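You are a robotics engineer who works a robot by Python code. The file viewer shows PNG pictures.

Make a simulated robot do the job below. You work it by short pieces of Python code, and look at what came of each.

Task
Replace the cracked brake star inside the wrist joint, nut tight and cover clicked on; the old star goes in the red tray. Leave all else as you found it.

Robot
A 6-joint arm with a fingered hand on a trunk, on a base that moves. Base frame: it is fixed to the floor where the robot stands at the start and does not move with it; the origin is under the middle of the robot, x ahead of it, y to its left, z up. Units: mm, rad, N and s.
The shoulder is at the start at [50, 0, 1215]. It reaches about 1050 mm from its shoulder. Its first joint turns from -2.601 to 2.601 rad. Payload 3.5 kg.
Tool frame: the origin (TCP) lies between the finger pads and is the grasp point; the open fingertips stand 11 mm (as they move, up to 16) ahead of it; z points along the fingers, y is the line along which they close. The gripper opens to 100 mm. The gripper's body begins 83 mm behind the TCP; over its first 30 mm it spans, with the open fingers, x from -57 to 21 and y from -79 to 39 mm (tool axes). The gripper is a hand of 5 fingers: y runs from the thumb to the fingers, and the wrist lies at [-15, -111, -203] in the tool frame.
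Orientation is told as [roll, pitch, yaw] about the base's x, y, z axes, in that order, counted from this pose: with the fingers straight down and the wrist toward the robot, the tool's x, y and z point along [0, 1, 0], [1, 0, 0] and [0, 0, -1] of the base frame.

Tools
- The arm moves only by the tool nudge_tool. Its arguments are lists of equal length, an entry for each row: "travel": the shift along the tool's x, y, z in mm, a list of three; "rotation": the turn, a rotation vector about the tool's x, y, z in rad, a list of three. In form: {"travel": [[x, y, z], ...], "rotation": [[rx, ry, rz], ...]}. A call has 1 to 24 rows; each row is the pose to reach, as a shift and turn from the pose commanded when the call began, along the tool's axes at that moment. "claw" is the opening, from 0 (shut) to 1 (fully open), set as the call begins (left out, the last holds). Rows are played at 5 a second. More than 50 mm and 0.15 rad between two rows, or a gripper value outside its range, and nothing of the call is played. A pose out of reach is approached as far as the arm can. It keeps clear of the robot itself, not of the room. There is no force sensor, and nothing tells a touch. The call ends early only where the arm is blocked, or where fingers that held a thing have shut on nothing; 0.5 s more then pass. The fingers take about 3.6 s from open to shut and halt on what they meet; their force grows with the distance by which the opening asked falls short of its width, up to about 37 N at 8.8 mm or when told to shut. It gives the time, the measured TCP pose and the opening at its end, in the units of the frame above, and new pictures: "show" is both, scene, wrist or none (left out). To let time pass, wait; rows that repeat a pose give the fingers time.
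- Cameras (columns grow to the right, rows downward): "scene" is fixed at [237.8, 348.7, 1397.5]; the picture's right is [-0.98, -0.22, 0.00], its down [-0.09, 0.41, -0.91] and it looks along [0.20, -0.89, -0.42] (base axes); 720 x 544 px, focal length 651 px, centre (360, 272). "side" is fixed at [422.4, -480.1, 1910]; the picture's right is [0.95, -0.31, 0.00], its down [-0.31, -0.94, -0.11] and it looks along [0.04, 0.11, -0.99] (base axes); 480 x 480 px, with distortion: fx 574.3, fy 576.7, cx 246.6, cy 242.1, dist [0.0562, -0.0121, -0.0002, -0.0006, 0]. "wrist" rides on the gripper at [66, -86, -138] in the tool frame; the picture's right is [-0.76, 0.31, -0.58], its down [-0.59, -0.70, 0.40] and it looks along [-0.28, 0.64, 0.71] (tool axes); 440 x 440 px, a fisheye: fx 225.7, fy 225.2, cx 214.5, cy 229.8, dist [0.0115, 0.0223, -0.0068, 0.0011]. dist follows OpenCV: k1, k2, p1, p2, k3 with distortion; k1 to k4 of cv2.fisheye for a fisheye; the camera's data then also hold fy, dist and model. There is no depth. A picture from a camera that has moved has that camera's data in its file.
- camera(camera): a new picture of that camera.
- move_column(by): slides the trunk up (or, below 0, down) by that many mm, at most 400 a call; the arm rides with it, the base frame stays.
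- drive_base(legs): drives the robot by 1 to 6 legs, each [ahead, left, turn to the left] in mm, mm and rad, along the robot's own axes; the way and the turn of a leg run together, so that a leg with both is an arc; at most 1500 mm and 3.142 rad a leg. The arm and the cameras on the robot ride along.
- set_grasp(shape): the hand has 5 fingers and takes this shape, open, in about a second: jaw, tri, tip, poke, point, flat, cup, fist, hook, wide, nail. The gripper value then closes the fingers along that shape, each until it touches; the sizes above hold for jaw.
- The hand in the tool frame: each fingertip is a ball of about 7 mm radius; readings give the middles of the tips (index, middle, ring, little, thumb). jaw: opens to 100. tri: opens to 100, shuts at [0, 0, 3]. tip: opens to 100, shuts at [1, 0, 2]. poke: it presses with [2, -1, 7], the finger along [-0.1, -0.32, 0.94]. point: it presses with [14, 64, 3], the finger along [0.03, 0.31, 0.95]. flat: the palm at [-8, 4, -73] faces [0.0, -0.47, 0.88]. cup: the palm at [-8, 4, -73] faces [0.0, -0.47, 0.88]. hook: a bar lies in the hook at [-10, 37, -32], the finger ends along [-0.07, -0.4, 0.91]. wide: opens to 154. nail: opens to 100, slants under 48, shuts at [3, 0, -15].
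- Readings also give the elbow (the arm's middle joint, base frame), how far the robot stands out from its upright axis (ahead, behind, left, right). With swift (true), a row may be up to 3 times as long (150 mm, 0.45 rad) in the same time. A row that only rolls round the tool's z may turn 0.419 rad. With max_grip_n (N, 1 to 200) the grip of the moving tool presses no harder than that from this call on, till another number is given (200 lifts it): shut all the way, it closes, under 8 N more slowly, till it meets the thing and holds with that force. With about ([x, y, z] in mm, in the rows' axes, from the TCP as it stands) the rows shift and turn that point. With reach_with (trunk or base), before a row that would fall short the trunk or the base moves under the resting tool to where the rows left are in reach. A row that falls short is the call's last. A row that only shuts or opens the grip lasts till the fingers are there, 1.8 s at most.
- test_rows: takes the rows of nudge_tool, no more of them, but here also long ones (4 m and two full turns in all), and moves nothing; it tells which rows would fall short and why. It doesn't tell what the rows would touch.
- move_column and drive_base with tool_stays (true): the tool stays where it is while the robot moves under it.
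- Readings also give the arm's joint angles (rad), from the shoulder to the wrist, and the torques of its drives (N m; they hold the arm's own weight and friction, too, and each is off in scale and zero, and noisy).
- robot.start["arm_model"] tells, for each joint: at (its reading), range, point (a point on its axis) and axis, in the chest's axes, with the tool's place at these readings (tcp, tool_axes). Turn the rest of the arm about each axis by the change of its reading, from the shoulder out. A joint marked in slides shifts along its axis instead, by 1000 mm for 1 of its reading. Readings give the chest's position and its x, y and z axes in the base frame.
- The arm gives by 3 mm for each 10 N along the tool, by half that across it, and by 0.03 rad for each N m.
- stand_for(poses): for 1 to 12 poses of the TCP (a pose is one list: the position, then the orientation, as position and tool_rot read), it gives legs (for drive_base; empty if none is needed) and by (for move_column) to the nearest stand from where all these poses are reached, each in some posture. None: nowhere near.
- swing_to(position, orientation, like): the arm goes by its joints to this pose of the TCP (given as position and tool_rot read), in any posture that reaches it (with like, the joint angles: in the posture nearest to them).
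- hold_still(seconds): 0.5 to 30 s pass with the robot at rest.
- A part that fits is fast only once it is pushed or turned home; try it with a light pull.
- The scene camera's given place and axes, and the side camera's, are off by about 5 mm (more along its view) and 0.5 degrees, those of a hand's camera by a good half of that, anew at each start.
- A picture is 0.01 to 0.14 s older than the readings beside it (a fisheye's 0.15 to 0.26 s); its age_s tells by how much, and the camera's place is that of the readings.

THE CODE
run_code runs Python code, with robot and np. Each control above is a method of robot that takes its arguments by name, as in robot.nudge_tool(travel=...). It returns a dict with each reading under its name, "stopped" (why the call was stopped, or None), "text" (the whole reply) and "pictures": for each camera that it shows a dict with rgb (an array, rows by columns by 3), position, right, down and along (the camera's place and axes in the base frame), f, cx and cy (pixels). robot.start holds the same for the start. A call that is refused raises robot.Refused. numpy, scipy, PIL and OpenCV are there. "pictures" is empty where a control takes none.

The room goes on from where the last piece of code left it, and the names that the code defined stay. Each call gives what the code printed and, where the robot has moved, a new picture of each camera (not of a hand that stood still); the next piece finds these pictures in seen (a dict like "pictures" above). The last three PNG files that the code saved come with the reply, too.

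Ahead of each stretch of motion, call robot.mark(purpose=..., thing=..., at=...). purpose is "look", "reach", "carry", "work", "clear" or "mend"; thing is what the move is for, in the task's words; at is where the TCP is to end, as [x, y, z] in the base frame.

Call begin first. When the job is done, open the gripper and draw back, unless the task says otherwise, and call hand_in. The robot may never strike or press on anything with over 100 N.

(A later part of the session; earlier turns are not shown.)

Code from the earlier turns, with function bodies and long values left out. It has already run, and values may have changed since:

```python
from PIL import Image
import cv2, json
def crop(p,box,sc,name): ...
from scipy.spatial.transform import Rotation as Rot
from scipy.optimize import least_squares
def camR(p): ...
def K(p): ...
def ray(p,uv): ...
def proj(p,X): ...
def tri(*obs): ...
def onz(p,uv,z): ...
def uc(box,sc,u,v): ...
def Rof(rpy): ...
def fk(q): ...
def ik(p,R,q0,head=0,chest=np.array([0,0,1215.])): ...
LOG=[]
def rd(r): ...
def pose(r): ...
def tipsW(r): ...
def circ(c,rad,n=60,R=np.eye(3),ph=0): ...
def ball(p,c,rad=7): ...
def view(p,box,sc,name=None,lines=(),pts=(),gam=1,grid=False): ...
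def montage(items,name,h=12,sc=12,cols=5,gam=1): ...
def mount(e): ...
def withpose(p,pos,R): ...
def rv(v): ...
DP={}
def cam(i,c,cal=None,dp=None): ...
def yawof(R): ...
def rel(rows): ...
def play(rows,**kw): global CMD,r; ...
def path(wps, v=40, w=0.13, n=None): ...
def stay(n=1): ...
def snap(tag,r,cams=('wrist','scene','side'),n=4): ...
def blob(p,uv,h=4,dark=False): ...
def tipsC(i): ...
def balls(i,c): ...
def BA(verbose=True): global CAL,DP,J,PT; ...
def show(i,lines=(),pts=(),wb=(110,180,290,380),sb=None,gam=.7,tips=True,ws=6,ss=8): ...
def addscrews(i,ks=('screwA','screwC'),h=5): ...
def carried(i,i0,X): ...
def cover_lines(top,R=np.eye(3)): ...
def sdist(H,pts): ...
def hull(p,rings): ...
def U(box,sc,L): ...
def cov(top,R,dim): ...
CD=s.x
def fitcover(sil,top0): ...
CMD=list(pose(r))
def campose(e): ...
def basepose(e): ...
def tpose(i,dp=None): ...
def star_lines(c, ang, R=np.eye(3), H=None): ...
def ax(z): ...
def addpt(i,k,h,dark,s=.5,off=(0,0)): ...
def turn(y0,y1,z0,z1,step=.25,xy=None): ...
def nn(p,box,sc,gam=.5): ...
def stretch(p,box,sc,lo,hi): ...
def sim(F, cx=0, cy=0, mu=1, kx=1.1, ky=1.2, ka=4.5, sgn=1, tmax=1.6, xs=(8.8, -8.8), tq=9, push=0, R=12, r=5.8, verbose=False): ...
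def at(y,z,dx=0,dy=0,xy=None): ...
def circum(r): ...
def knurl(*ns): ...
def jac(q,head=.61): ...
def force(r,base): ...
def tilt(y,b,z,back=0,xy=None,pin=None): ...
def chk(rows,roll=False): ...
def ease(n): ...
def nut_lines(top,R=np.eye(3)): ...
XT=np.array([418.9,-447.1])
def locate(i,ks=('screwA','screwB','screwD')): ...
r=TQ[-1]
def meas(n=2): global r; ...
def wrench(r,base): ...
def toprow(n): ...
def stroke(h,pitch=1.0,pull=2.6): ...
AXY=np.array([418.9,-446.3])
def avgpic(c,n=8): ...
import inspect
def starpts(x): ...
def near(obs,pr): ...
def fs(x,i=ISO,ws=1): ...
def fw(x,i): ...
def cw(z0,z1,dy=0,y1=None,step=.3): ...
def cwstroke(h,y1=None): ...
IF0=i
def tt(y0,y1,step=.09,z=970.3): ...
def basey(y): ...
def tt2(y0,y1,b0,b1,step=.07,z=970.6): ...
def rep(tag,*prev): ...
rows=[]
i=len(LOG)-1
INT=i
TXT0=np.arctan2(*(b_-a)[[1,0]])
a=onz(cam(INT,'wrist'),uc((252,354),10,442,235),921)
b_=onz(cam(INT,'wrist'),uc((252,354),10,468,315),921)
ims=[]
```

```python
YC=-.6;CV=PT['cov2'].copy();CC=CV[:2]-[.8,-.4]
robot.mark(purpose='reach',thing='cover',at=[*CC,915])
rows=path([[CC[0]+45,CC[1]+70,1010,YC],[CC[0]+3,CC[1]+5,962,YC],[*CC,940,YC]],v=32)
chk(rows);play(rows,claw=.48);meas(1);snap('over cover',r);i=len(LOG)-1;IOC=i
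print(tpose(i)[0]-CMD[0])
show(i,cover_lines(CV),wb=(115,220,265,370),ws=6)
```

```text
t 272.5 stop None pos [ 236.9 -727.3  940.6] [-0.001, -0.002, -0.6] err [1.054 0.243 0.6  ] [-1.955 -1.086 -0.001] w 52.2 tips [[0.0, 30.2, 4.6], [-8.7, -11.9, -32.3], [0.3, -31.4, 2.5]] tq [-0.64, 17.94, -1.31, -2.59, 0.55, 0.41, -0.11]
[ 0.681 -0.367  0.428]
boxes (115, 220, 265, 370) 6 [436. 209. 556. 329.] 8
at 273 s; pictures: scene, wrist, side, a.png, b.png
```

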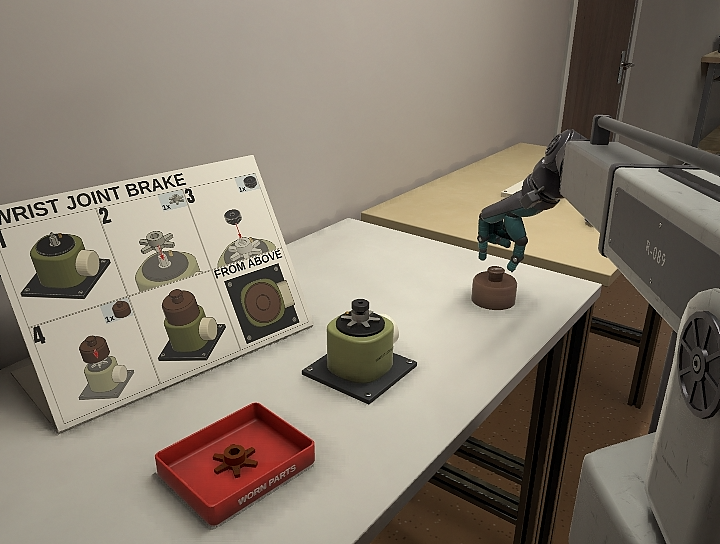

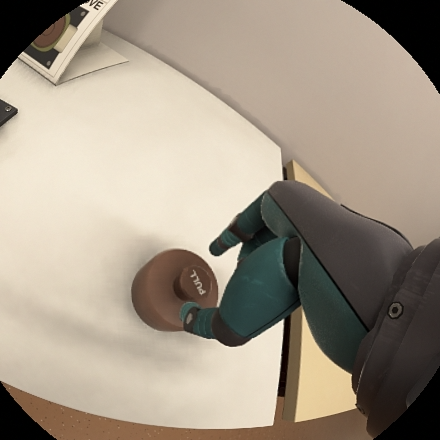

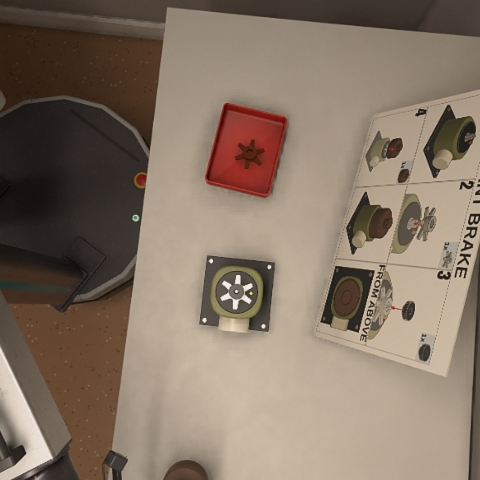

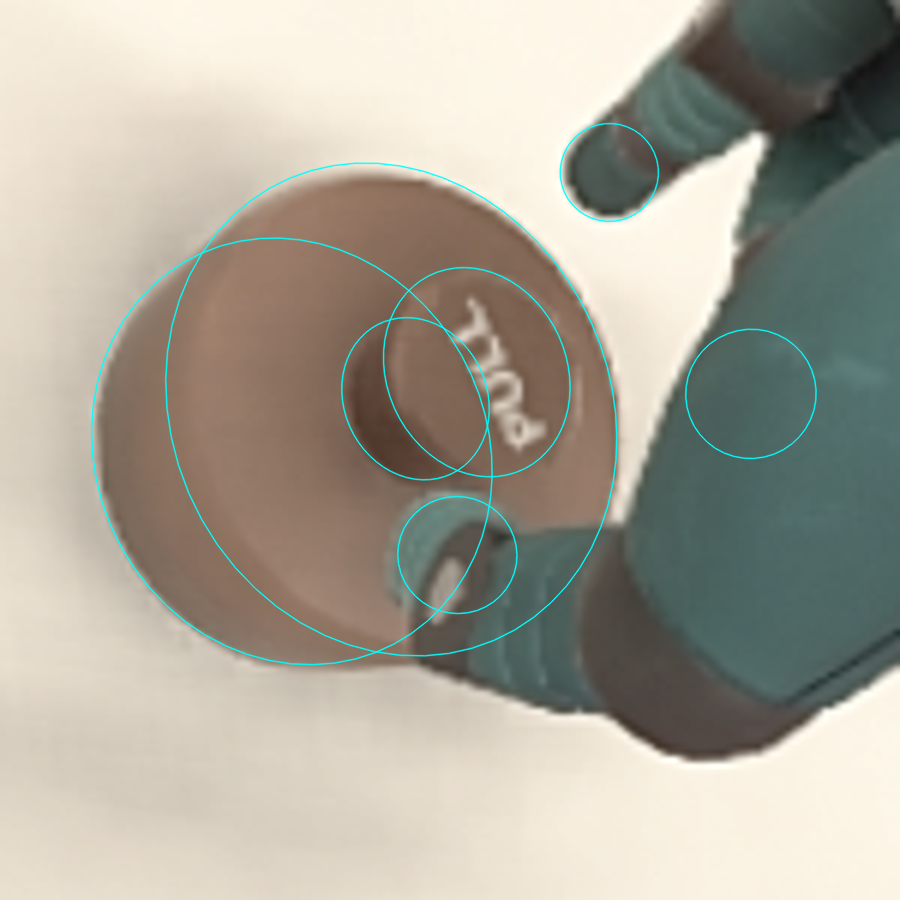

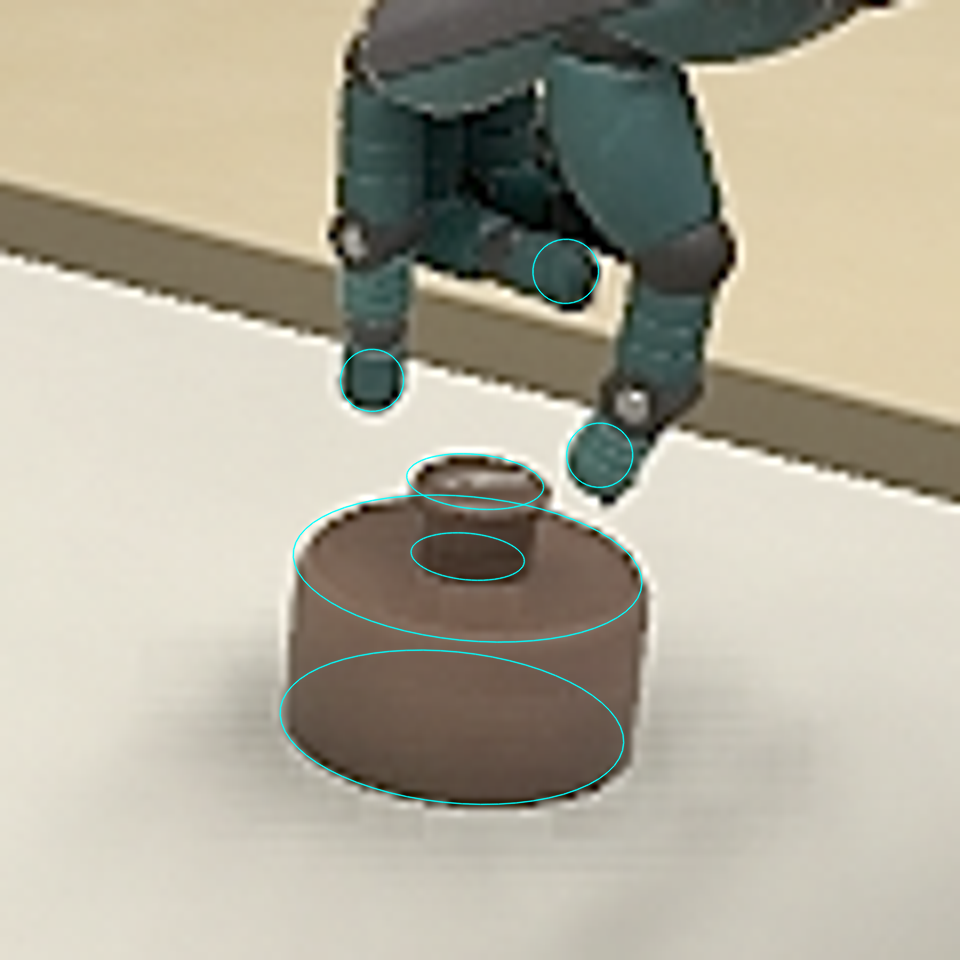

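```python
from scipy.ndimage import map_coordinates
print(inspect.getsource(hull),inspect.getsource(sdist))
def covedges(p,top,R=np.eye(3),w=3.5,n=90):
    Hh=cv2.convexHull(proj(p,np.vstack(cov(top,R,CD))).astype(np.float32))[:,0].astype(float)
    Hc=np.vstack([Hh,Hh[:1]]);s=np.r_[0,np.cumsum(np.linalg.norm(np.diff(Hc,axis=0),axis=1))];t=np.linspace(0,s[-1],n,endpoint=False)
    Q=np.c_[np.interp(t,s,Hc[:,0]),np.interp(t,s,Hc[:,1])];T=np.roll(Q,-1,0)-np.roll(Q,1,0);N=np.c_[T[:,1],-T[:,0]];N/=np.linalg.norm(N,axis=1)[:,None]
    if ((Q-Q.mean(0))*N).sum()<0:N=-N
    im=p['rgb'].astype(float);d=np.arange(-w,w+.01,.1);out=[]
    brown=lambda c:1.17<c[0]/(c[1]+1e-6)<1.9 and c[1]>c[2]*1.02 and c[0]>35
    for q,nv in zip(Q,N):
        X=q+d[:,None]*nv;pr=np.stack([map_coordinates(im[...,k],[X[:,1],X[:,0]],order=1) for k in range(3)],1)
        a,b=pr[:4].mean(0),pr[-4:].mean(0)
        if not brown(a) or brown(b) or b[0]<b[2]*.93 or np.linalg.norm(a-b)<25: continue
        f=(pr-a)@(b-a)/((b-a)@(b-a));k=np.where((f[:-1]<.5)&(f[1:]>=.5))[0]
        if len(k)==1 and 8<k[0]<len(d)-9: out.append(X[k[0]]+.05*nv)
    return np.array(out)
def fitcov(i,top,R=np.eye(3),cams=('wrist','scene'),level=False,draw=True,zp=None):
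    x=np.r_[top,Rot.from_matrix(R).as_rotvec()[:2]]
    for w in (6,4,3.5):
        sil=[(cam(i,c),covedges(cam(i,c),x[:3],rv([x[3],x[4],0]),w if c=='wrist' else min(w,4))) for c in cams]
        f=lambda x:np.concatenate([sdist(hull(p,cov(x[:3],rv([x[3],x[4],0]),CD)),u) for p,u in sil if len(u)]+[x[3:]*(1e4 if level else 0)]+([[ (x[2]-zp)*30]] if zp else []))
        x0=x.copy();s=least_squares(lambda e:f(x0+e),np.zeros(5),x_scale=[1,1,1,.02,.02],loss='soft_l1',f_scale=.4,diff_step=None);x=x0+s.x
    R=rv([x[3],x[4],0]);print(i,cams,'top',x[:3].round(2),'tilt',np.rad2deg(x[3:]).round(1),'base-axis',(x[:3]-R@[0,0,CD[2]]-ax(0)).round(2),'n',[len(u) for p,u in sil],'mad',np.median(np.abs(s.fun)).round(2))
    if draw:
        for (p,u),nm in zip(sil,('a.png','b.png')):
            H=proj(p,np.vstack(cov(x[:3],R,CD)));c=(H.max(0)+H.min(0))/2;h=int((H.max(0)-H.min(0)).max()*.72);bx=(int(c[0])-h,int(c[1])-h,int(c[0])+h,int(c[1])+h);sc=int(450/h)
            im=view(p,bx,sc,None,cov(x[:3],R,CD)+[circ(x[:3],15,R=R)],gam=.7)
            for q in u: cv2.circle(im,tuple(np.round((q+.5-bx[:2])*sc).astype(int).tolist()),2,(255,0,0),-1)
            Image.fromarray(im).save(nm)
    return x[:3],R
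for n in (2,3): fitcov(n,ax(999.3),draw=False);fitcov(n,ax(999.3),draw=False,level=True)
fitcov(IOC,CV,cams=('wrist',),level=True,draw=False)
CV2,_=fitcov(IOC,CV,level=True)
a=onz(cam(IOC,'wrist'),uc((115,220),6,532,440),921);b_=onz(cam(IOC,'wrist'),uc((115,220),6,460,312),921);TXT1=np.arctan2(*(b_-a)[[1,0]]);print(np.rad2deg(TXT1),YC+TXT0-TXT1)
```

```text
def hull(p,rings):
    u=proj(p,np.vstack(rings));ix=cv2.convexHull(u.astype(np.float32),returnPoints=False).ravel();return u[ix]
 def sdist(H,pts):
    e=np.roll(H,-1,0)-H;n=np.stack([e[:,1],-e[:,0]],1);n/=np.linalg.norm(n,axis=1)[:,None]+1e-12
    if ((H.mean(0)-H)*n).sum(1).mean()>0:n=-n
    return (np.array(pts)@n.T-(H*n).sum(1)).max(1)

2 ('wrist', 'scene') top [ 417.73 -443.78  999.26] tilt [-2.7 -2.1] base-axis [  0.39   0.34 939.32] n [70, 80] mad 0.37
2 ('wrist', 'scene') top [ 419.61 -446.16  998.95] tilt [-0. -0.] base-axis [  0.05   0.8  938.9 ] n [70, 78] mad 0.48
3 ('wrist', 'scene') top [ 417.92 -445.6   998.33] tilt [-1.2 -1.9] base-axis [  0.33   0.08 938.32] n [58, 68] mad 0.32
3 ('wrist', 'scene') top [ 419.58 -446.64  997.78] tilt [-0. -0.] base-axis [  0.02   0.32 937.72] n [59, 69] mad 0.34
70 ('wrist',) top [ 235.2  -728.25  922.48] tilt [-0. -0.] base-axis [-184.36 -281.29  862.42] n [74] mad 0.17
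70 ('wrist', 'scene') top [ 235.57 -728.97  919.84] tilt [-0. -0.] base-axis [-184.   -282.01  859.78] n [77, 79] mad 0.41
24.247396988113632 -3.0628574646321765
at 273 s; pictures: a.png, b.png
```

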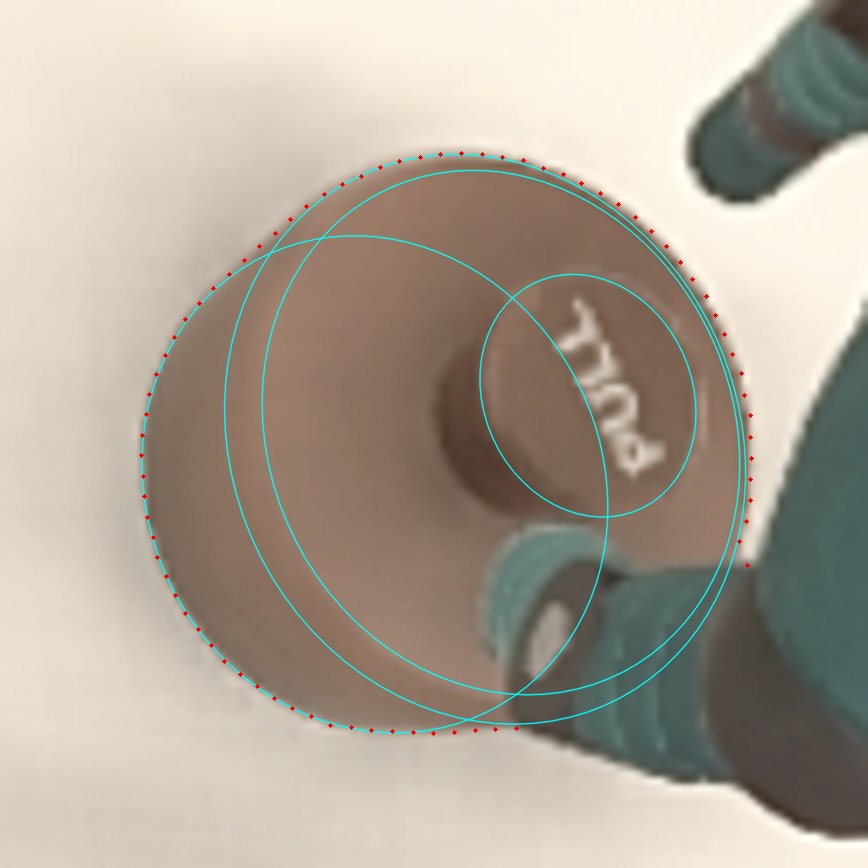

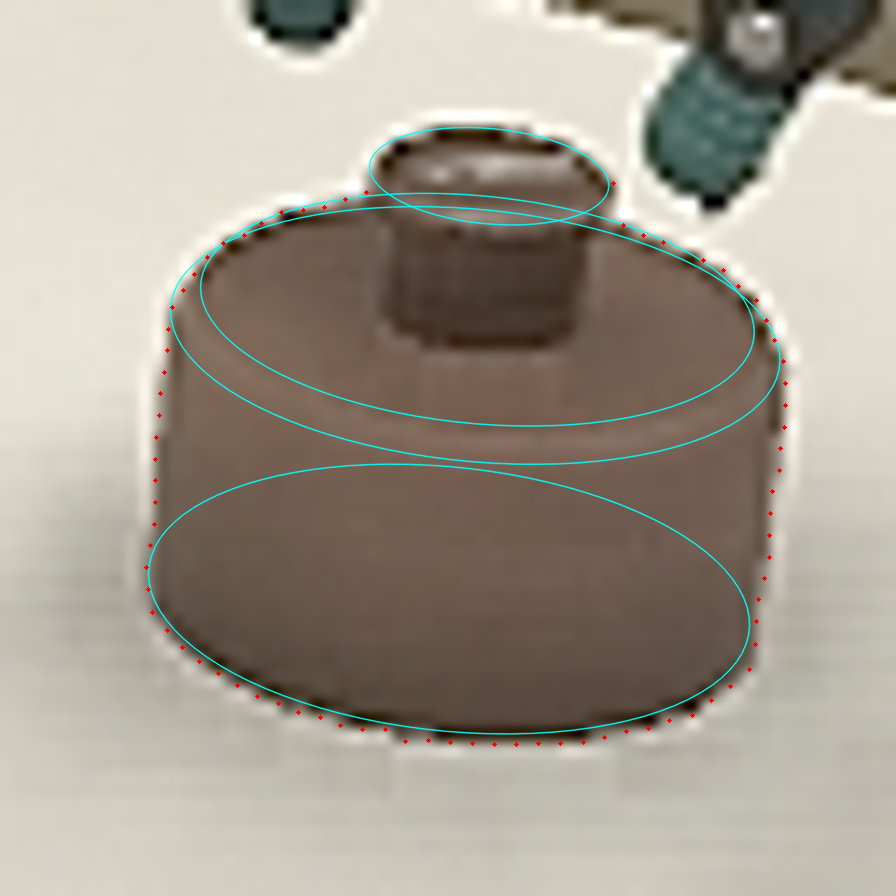

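```python
sets=[(n,t,[(cam(n,c),covedges(cam(n,c),t,w=4)) for c in ('wrist','scene')]) for n,t in ((2,ax(999)),(3,ax(998.3)),(IOC,CV2+[0,0,1]))]
def fcd(x):
    D=np.array([x[0],18.5,x[1],x[2]]);return np.concatenate([sdist(hull(p,cov(t+x[3+3*k:6+3*k],np.eye(3),D)),u) for k,(n,t,sl) in enumerate(sets) for p,u in sl])
s=least_squares(fcd,np.r_[38.5,60,3.5,np.zeros(9)],loss='soft_l1',f_scale=.4);print(s.x,np.median(np.abs(s.fun)))
CD0=CD.copy();CD=np.array([s.x[0],18.5,s.x[1],s.x[2]])
for n in (2,3): fitcov(n,ax(999.3),draw=False)
fitcov(IOC,CV,draw=False);CV2,_=fitcov(IOC,CV,level=True,draw=False)
CC=np.array([235.4,-728.6])-[.7,-.4]
robot.mark(purpose='reach',thing='cover',at=[*CC,914.7])
play([at(YC,z,dy=.8,xy=CC) for z in (934,925,917.5,914.7)],claw=.42)
play(stay(1),claw=0,max_grip_n=7)
meas(1);snap('cover grip',r);i=len(LOG)-1;ICG=i
fitcov(i,CV2)
```

```text
[38.951 61.447  3.378  0.319 -0.028 -0.08   0.287 -0.406  0.341 -0.052 -0.856 -1.192] 0.24116139515351165
2 ('wrist', 'scene') top [ 418.68 -446.63  999.08] tilt [-0.2 -1.5] base-axis [  0.7    0.08 937.66] n [69, 79] mad 0.21
3 ('wrist', 'scene') top [ 419.07 -447.39  998.65] tilt [ 0.1 -1. ] base-axis [  0.62  -0.31 937.21] n [58, 68] mad 0.19
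70 ('wrist', 'scene') top [ 234.94 -729.16  919.74] tilt [-0.7 -0.8] base-axis [-183.78 -282.94  858.31] n [75, 80] mad 0.16
70 ('wrist', 'scene') top [ 235.56 -729.86  919.52] tilt [-0. -0.] base-axis [-184.   -282.9   858.08] n [74, 80] mad 0.24
t 274.3 stop None pos [ 237.1 -729.3  914.1] [-0.001, -0.002, -0.6] err [ 1.74  -0.648 -0.6  ] [-1.955 -1.086 -0.001] w 49.6 tips [[0.0, 30.2, 4.6], [-8.7, -11.9, -32.3], [-0.2, -25.9, 2.5]] tq [-0.37, 18.47, -1.35, -3.73, 0.56, 0.43, -0.04]
t 275.7 stop None pos [ 237.1 -729.3  914.3] [-0.001, -0.002, -0.6] err [ 1.74  -0.648 -0.4  ] [-1.955 -1.086 -0.001] w 20.4 tips [[0.6, 14.7, 2.6], [-9.2, -13.6, -37.8], [0.5, -22.2, 3.3]] tq [0.56, 18.48, -1.19, -2.56, 0.5, 0.5, 0.01]
71 ('wrist', 'scene') top [ 232.09 -727.45  920.66] tilt [-0.9 -1.8] base-axis [-185.57 -281.49  859.25] n [64, 70] mad 0.17
at 276 s; pictures: scene, wrist, side, a.png, b.png
```

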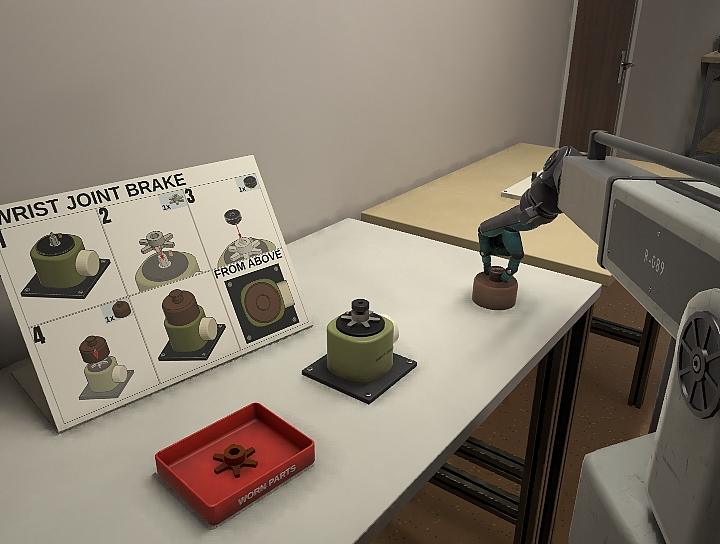

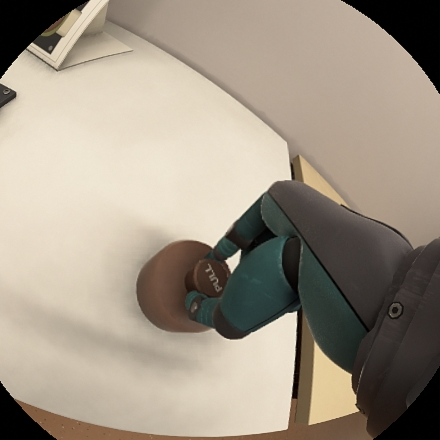

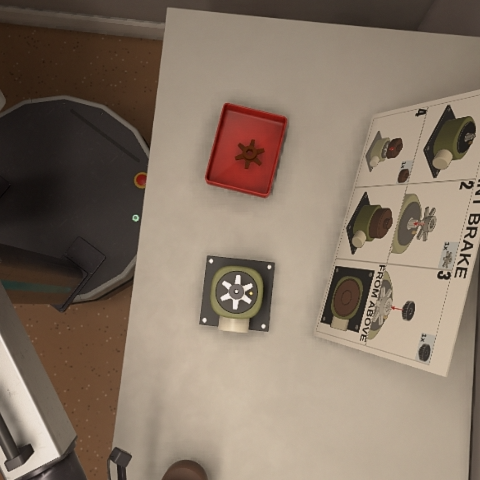

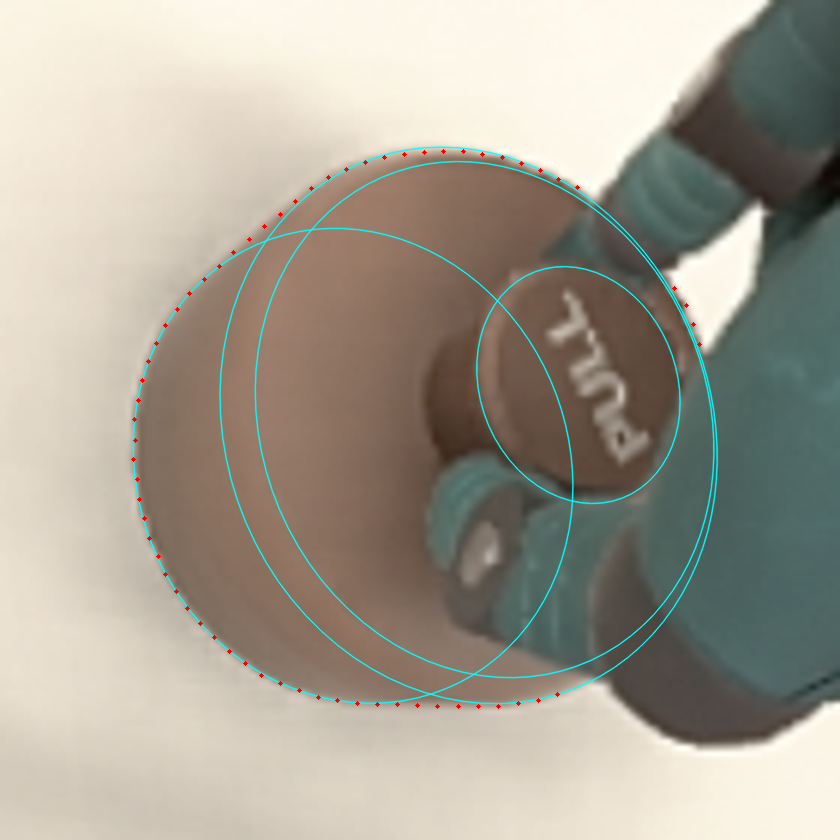

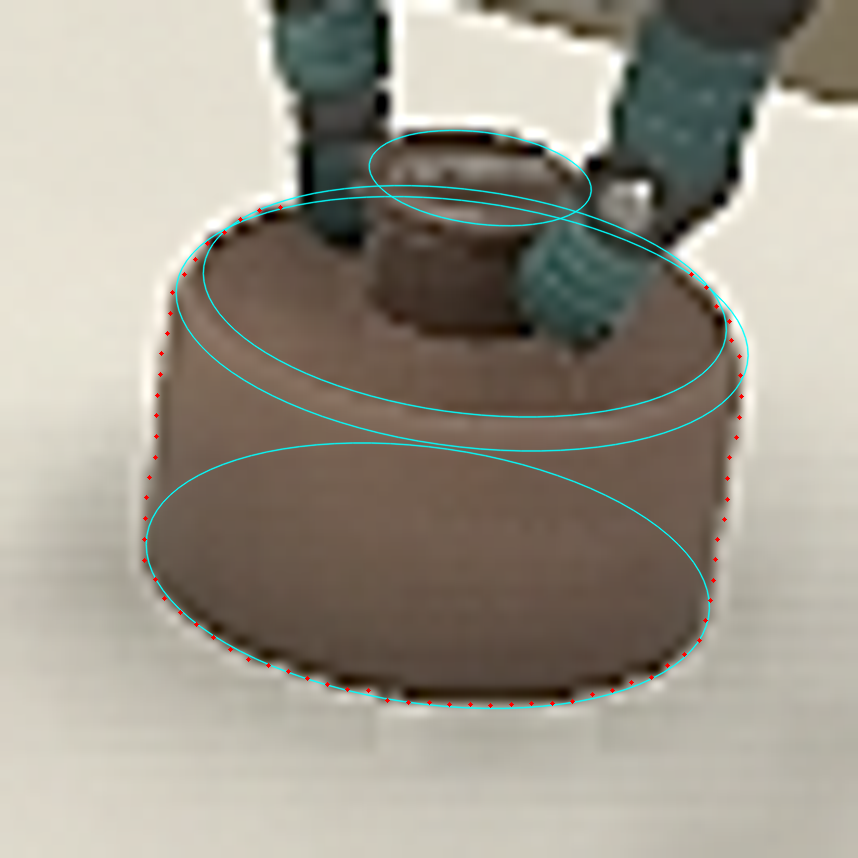

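```python
robot.mark(purpose='carry',thing='cover',at=[*AXY,993.5])
play([at(YC,z,dy=.8,xy=CC) for z in (918,926,936,942)])
meas(1);snap('cover lifted',r);i=len(LOG)-1;ICL=i
t_,R_=fitcov(i,np.array([232.8,-727.6,948]));p_,Rt=tpose(i);print('top in tool',Rt.T@(t_-p_),'up in tool',Rt.T@R_[:,2],r['fingertips'])
Image.fromarray(np.hstack([view(cam(n,'wrist'),(125,220,255,350),7,None,gam=.6) for n in (ICG,i)])).save('c.png')
```

```text
t 277.4 stop None pos [ 236.2 -727.9  942.4] [-0.002, -0.002, -0.6] err [0.84  0.752 0.4  ] [-2.78  -0.521 -0.002] w 26.8 tips [[1.0, 16.3, 2.8], [-7.7, -15.2, -49.0], [-0.2, -21.1, 3.5]] tq [0.01, 18.22, -1.33, -2.73, 0.73, 0.47, 0.01]
72 ('wrist', 'scene') top [ 233.41 -725.72  948.51] tilt [-1.3 -2.6] base-axis [-183.39 -280.18  887.14] n [64, 61] mad 0.15
top in tool [-0.447 -3.581 -6.251] up in tool [-0.007 -0.049 -0.999] [[1.0, 16.3, 2.8], [-7.7, -15.2, -49.0], [-22.8, -19.6, -54.6], [-32.6, -17.4, -62.2], [-0.2, -21.1, 3.5]]
at 278 s; pictures: scene, wrist, side, a.png, b.png, c.png
```

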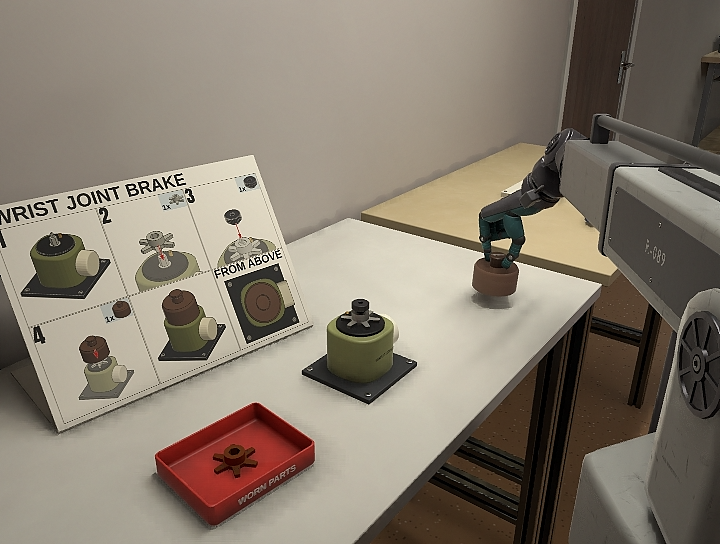

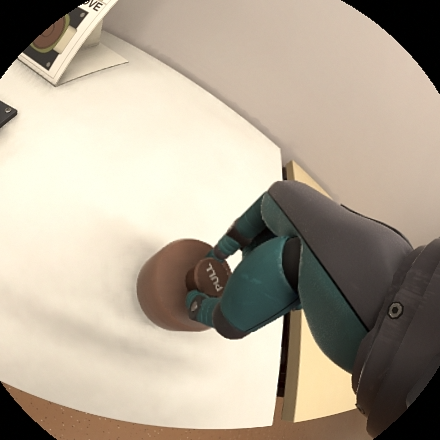

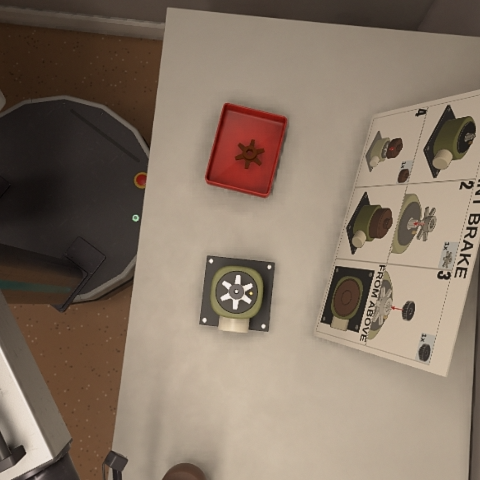

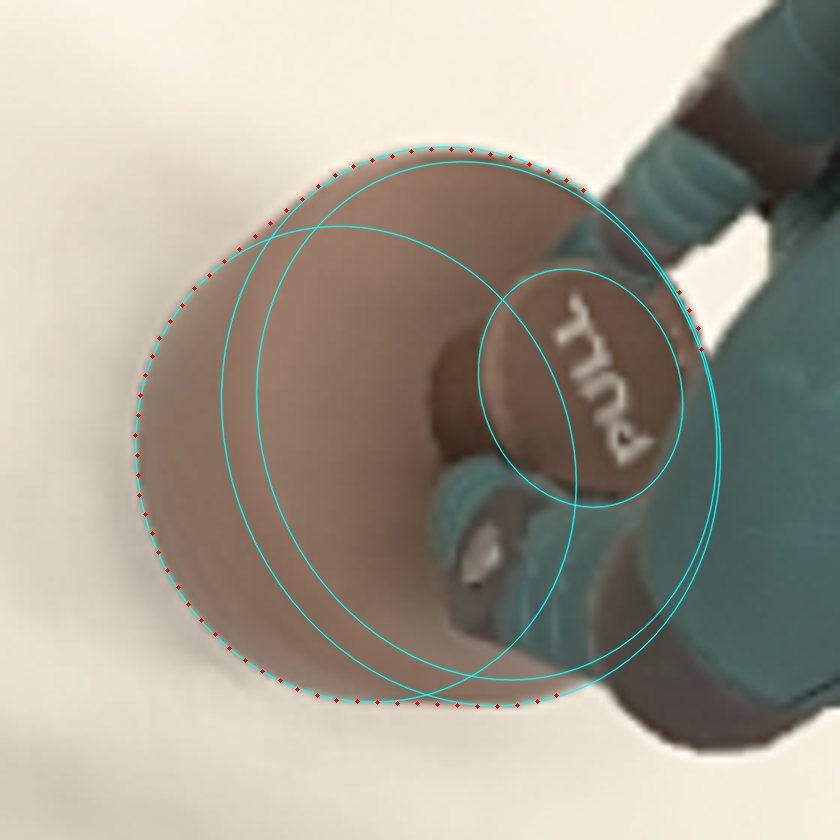

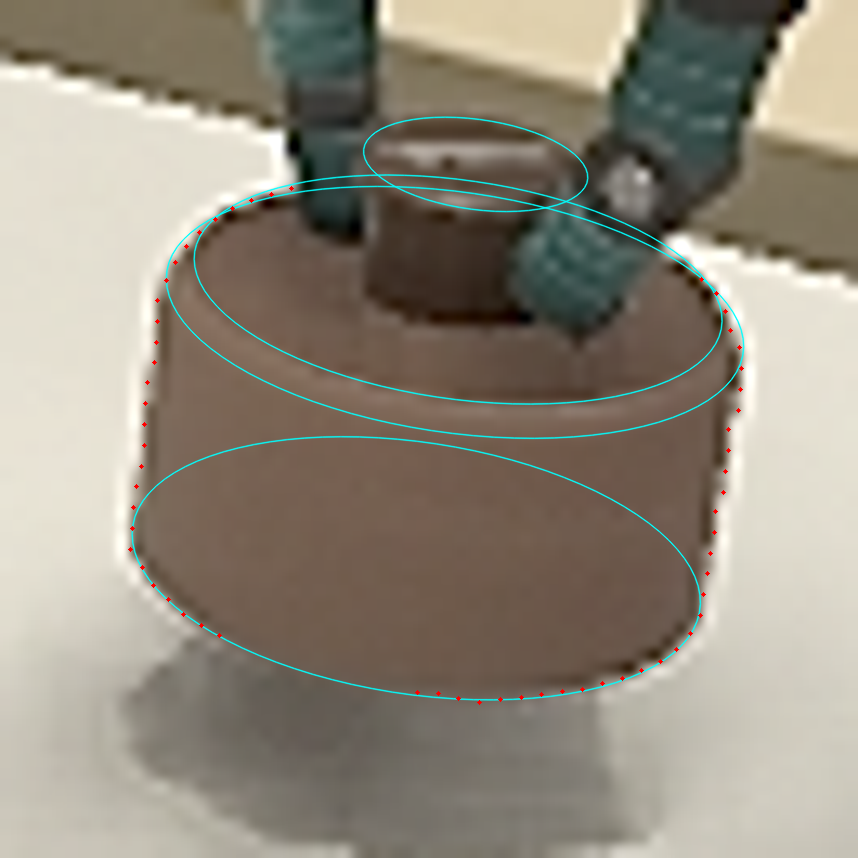

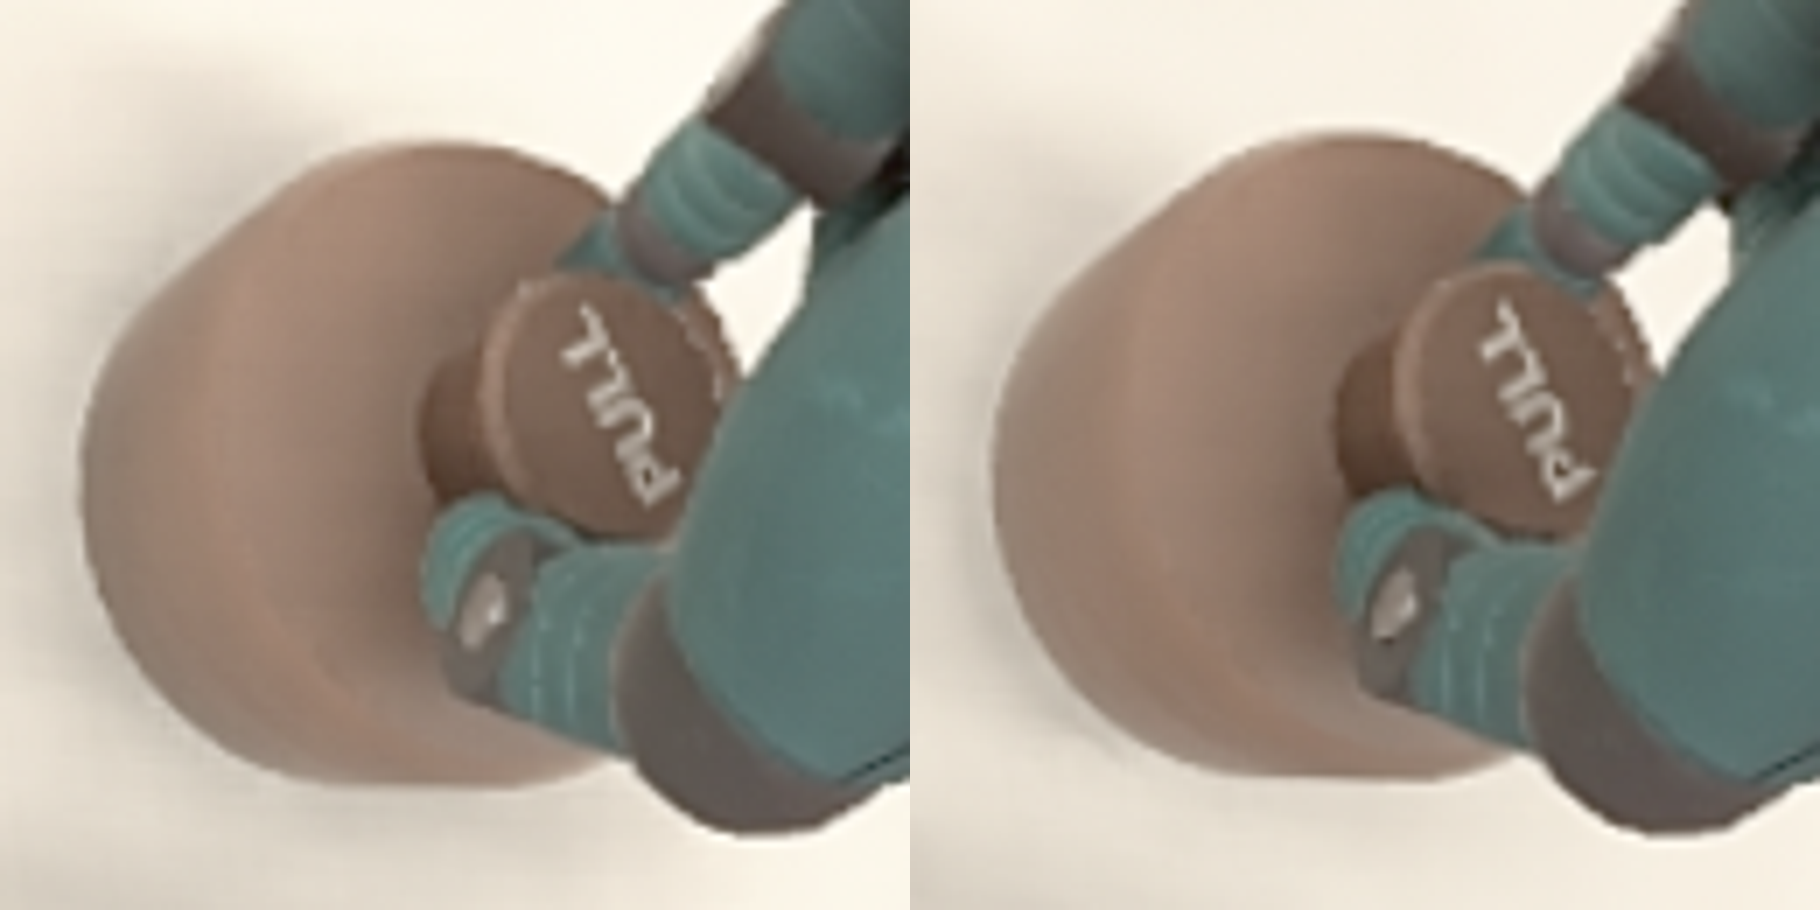

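```python
YP=-2.9
p1=at(YP,1010,dy=1.0)[0];c0=CMD[0]
rows=path([[c0[0]+8,c0[1]+14,985,YC-.15],[300,-630,1035,-1.3],[385,-500,1054,-2.35],[*p1[:2],1046,YP+.03],[*p1[:2],1028,YP],[*p1,YP]],v=24,w=.135)
print(len(rows));chk(rows)
robot.mark(purpose='carry',thing='cover',at=[*p1[:2],993.5])
play(rows);meas(2);BC=r['joint torques'];snap('cover over',r);i=len(LOG)-1;ICO=i
print({k:proj(cam(i,'wrist'),PT[k])[0].round(1) for k in PT if k.startswith('screw')})
t_,R_=fitcov(i,ax(1016));p_,Rt=tpose(i);print('top in tool',Rt.T@(t_-p_),'up in tool',Rt.T@R_[:,2],r['fingertips'])
Image.fromarray(np.hstack([view(cam(n,'wrist'),(125,220,255,350),7,None,gam=.6) for n in (ICL,i)])).save('c.png')
```

```text
22
t 282.7 stop None pos [ 420.3 -445.  1010.8] [-0.002, -0.001, -2.904] err [2.371 1.539 0.8  ] [ 1.706  1.446 -4.001] w 26.8 tips [[1.0, 16.3, 2.8], [-7.7, -15.2, -49.0], [-0.2, -21.1, 3.5]] tq [-0.72, 16.28, -1.37, 0.3, -0.65, -0.31, -0.03]
{'screwA': array([193.4, 321.3]), 'screwB': array([125.9, 355.3]), 'screwC': array([163.8, 253.2]), 'screwD': array([ 93. , 273.8])}
73 ('wrist', 'scene') top [ 421.52 -445.08 1017.42] tilt [0.3 0.9] base-axis [  1.03   2.2  955.98] n [57, 67] mad 0.45
top in tool [-0.098 -1.388 -6.358] up in tool [ 0.007 -0.011 -1.   ] [[1.0, 16.3, 2.8], [-7.7, -15.2, -49.0], [-22.8, -19.6, -54.6], [-32.6, -17.4, -62.2], [-0.2, -21.1, 3.5]]
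at 284 s; pictures: scene, wrist, side, a.png, b.png, c.png
```

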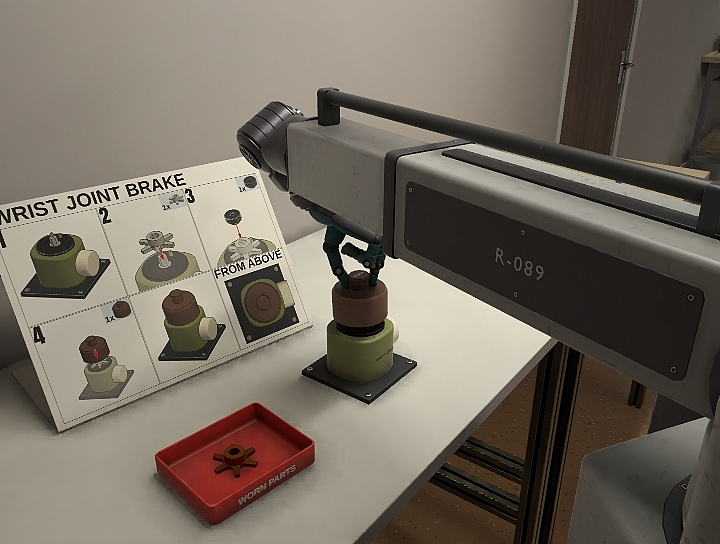

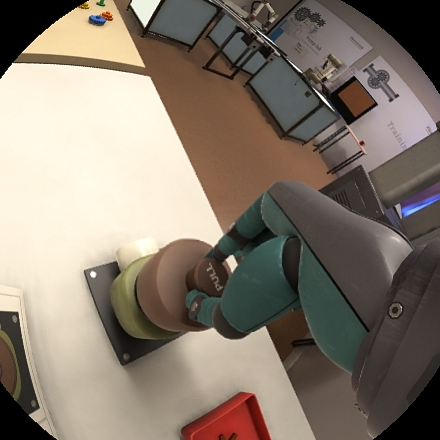

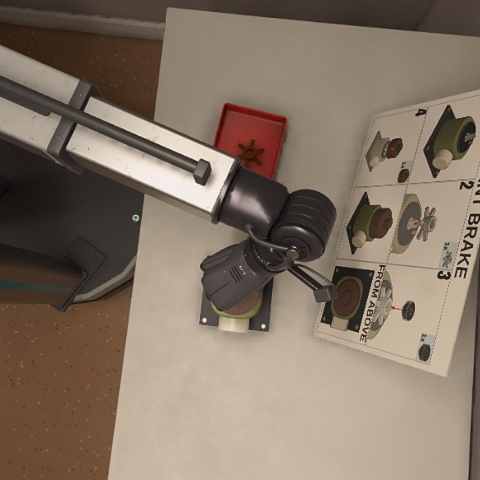

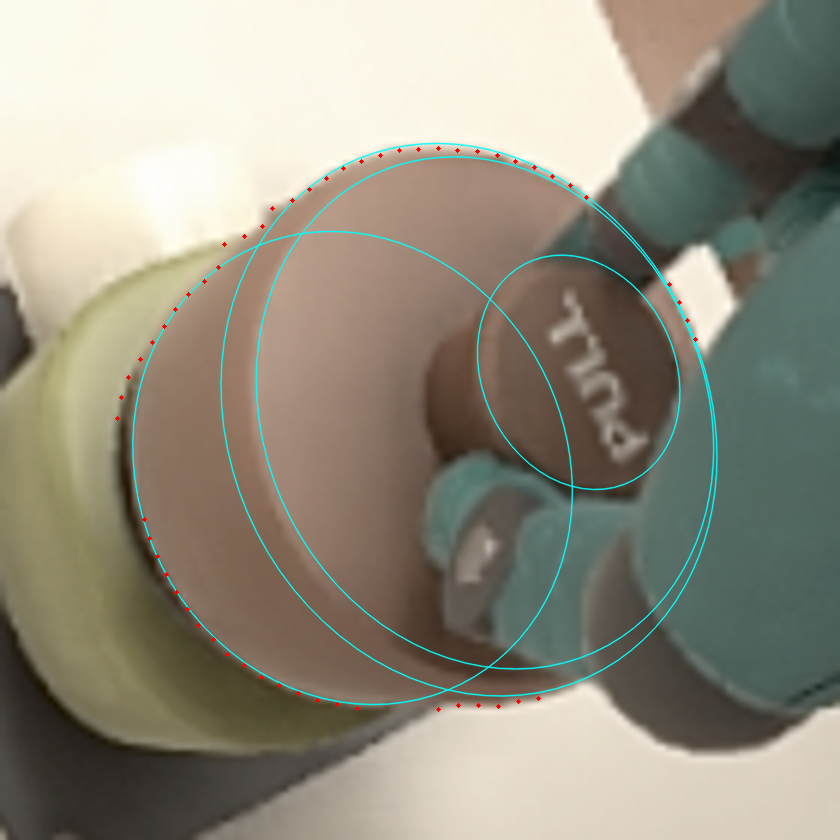

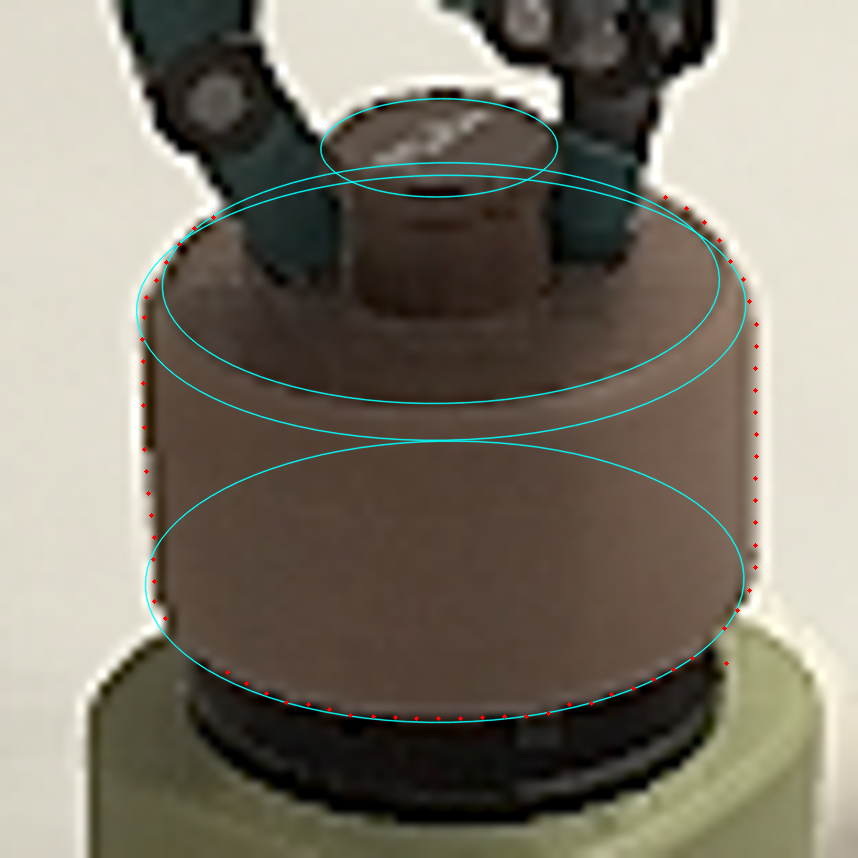

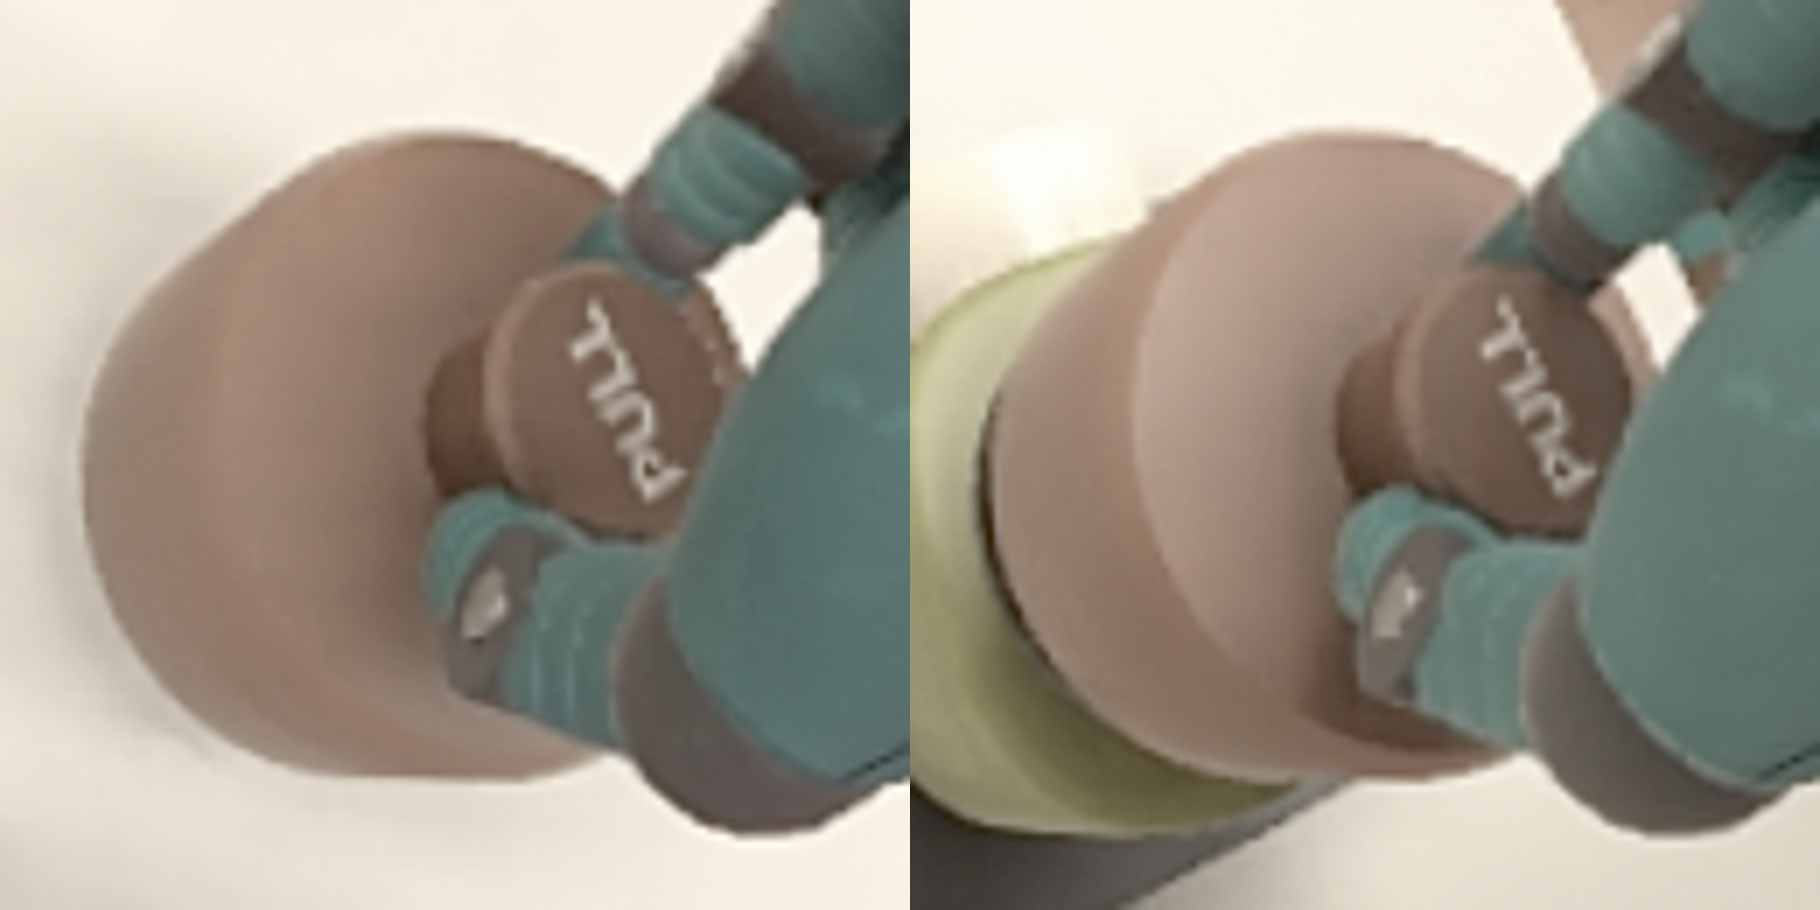

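```python
addscrews(i,ks=('screwB','screwD'),h=4)
BA(False);print(DP[i],tpose(i)[0]-CMD[0],J)
for k in ('screwB','screwD'): print(proj(cam(i,'wrist'),PT[k])[0])
t_,R_=fitcov(i,ax(1016));p_,Rt=tpose(i);print('top in tool',Rt.T@(t_-p_),'base in tool',Rt.T@(t_-R_@[0,0,CD[2]]-p_),'up in tool',Rt.T@R_[:,2])
for n in (2,3): fitcov(n,ax(999.3),draw=False)
view(cam(i,'wrist'),(80,225,240,375),6,'a.png',[circ(ax(942),35.5),circ(ax(939.7),35.5)]+cov(t_,R_,CD)[2:],pts=[PT['screwB'],PT['screwD']],gam=.7);
print([ (n,(tpose(n)[0]-LOG[n]['cmd'][0]).round(1).tolist(), n in DP) for n in (15,25,28,30,32,34,36,56,62)])
```

```text
73 screwB [125.166 356.419] [-0.766  1.103]
73 screwD [ 92.623 273.922] [-0.359  0.15 ]
[-0.971 -0.076 -0.771  0.     0.001  0.002] [1.28  0.965 0.294] [ 419.669 -446.949   -0.423   52.797  868.752]
[125.375 356.116]
[ 92.411 274.147]
73 ('wrist', 'scene') top [ 421.72 -445.   1017.5 ] tilt [-0.   1.6] base-axis [  0.35   1.94 956.08] n [57, 66] mad 0.32
top in tool [ 0.031 -2.558 -7.217] base in tool [-0.254 -1.089 54.212] up in tool [ 0.005 -0.024 -1.   ]
2 ('wrist', 'scene') top [ 418.8  -446.58  999.1 ] tilt [-0.3 -1.4] base-axis [  0.67   0.09 937.67] n [69, 79] mad 0.22
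3 ('wrist', 'scene') top [ 419.14 -447.37  998.65] tilt [ 0.1 -1.1] base-axis [  0.62  -0.28 937.22] n [58, 69] mad 0.2
[(15, [3.0, 0.0, 0.0], False), (25, [0.6, -1.1, -0.2], True), (28, [0.4, -0.1, -0.4], False), (30, [3.0, 0.0, -0.0], False), (32, [1.6, -0.6, -0.6], False), (34, [1.9, -0.0, -0.3], False), (36, [0.6, -1.0, 0.4], False), (56, [0.1, 0.0, 0.2], False), (62, [1.4, -1.4, 0.9], False)]
at 284 s; pictures: b.png, a.png
```

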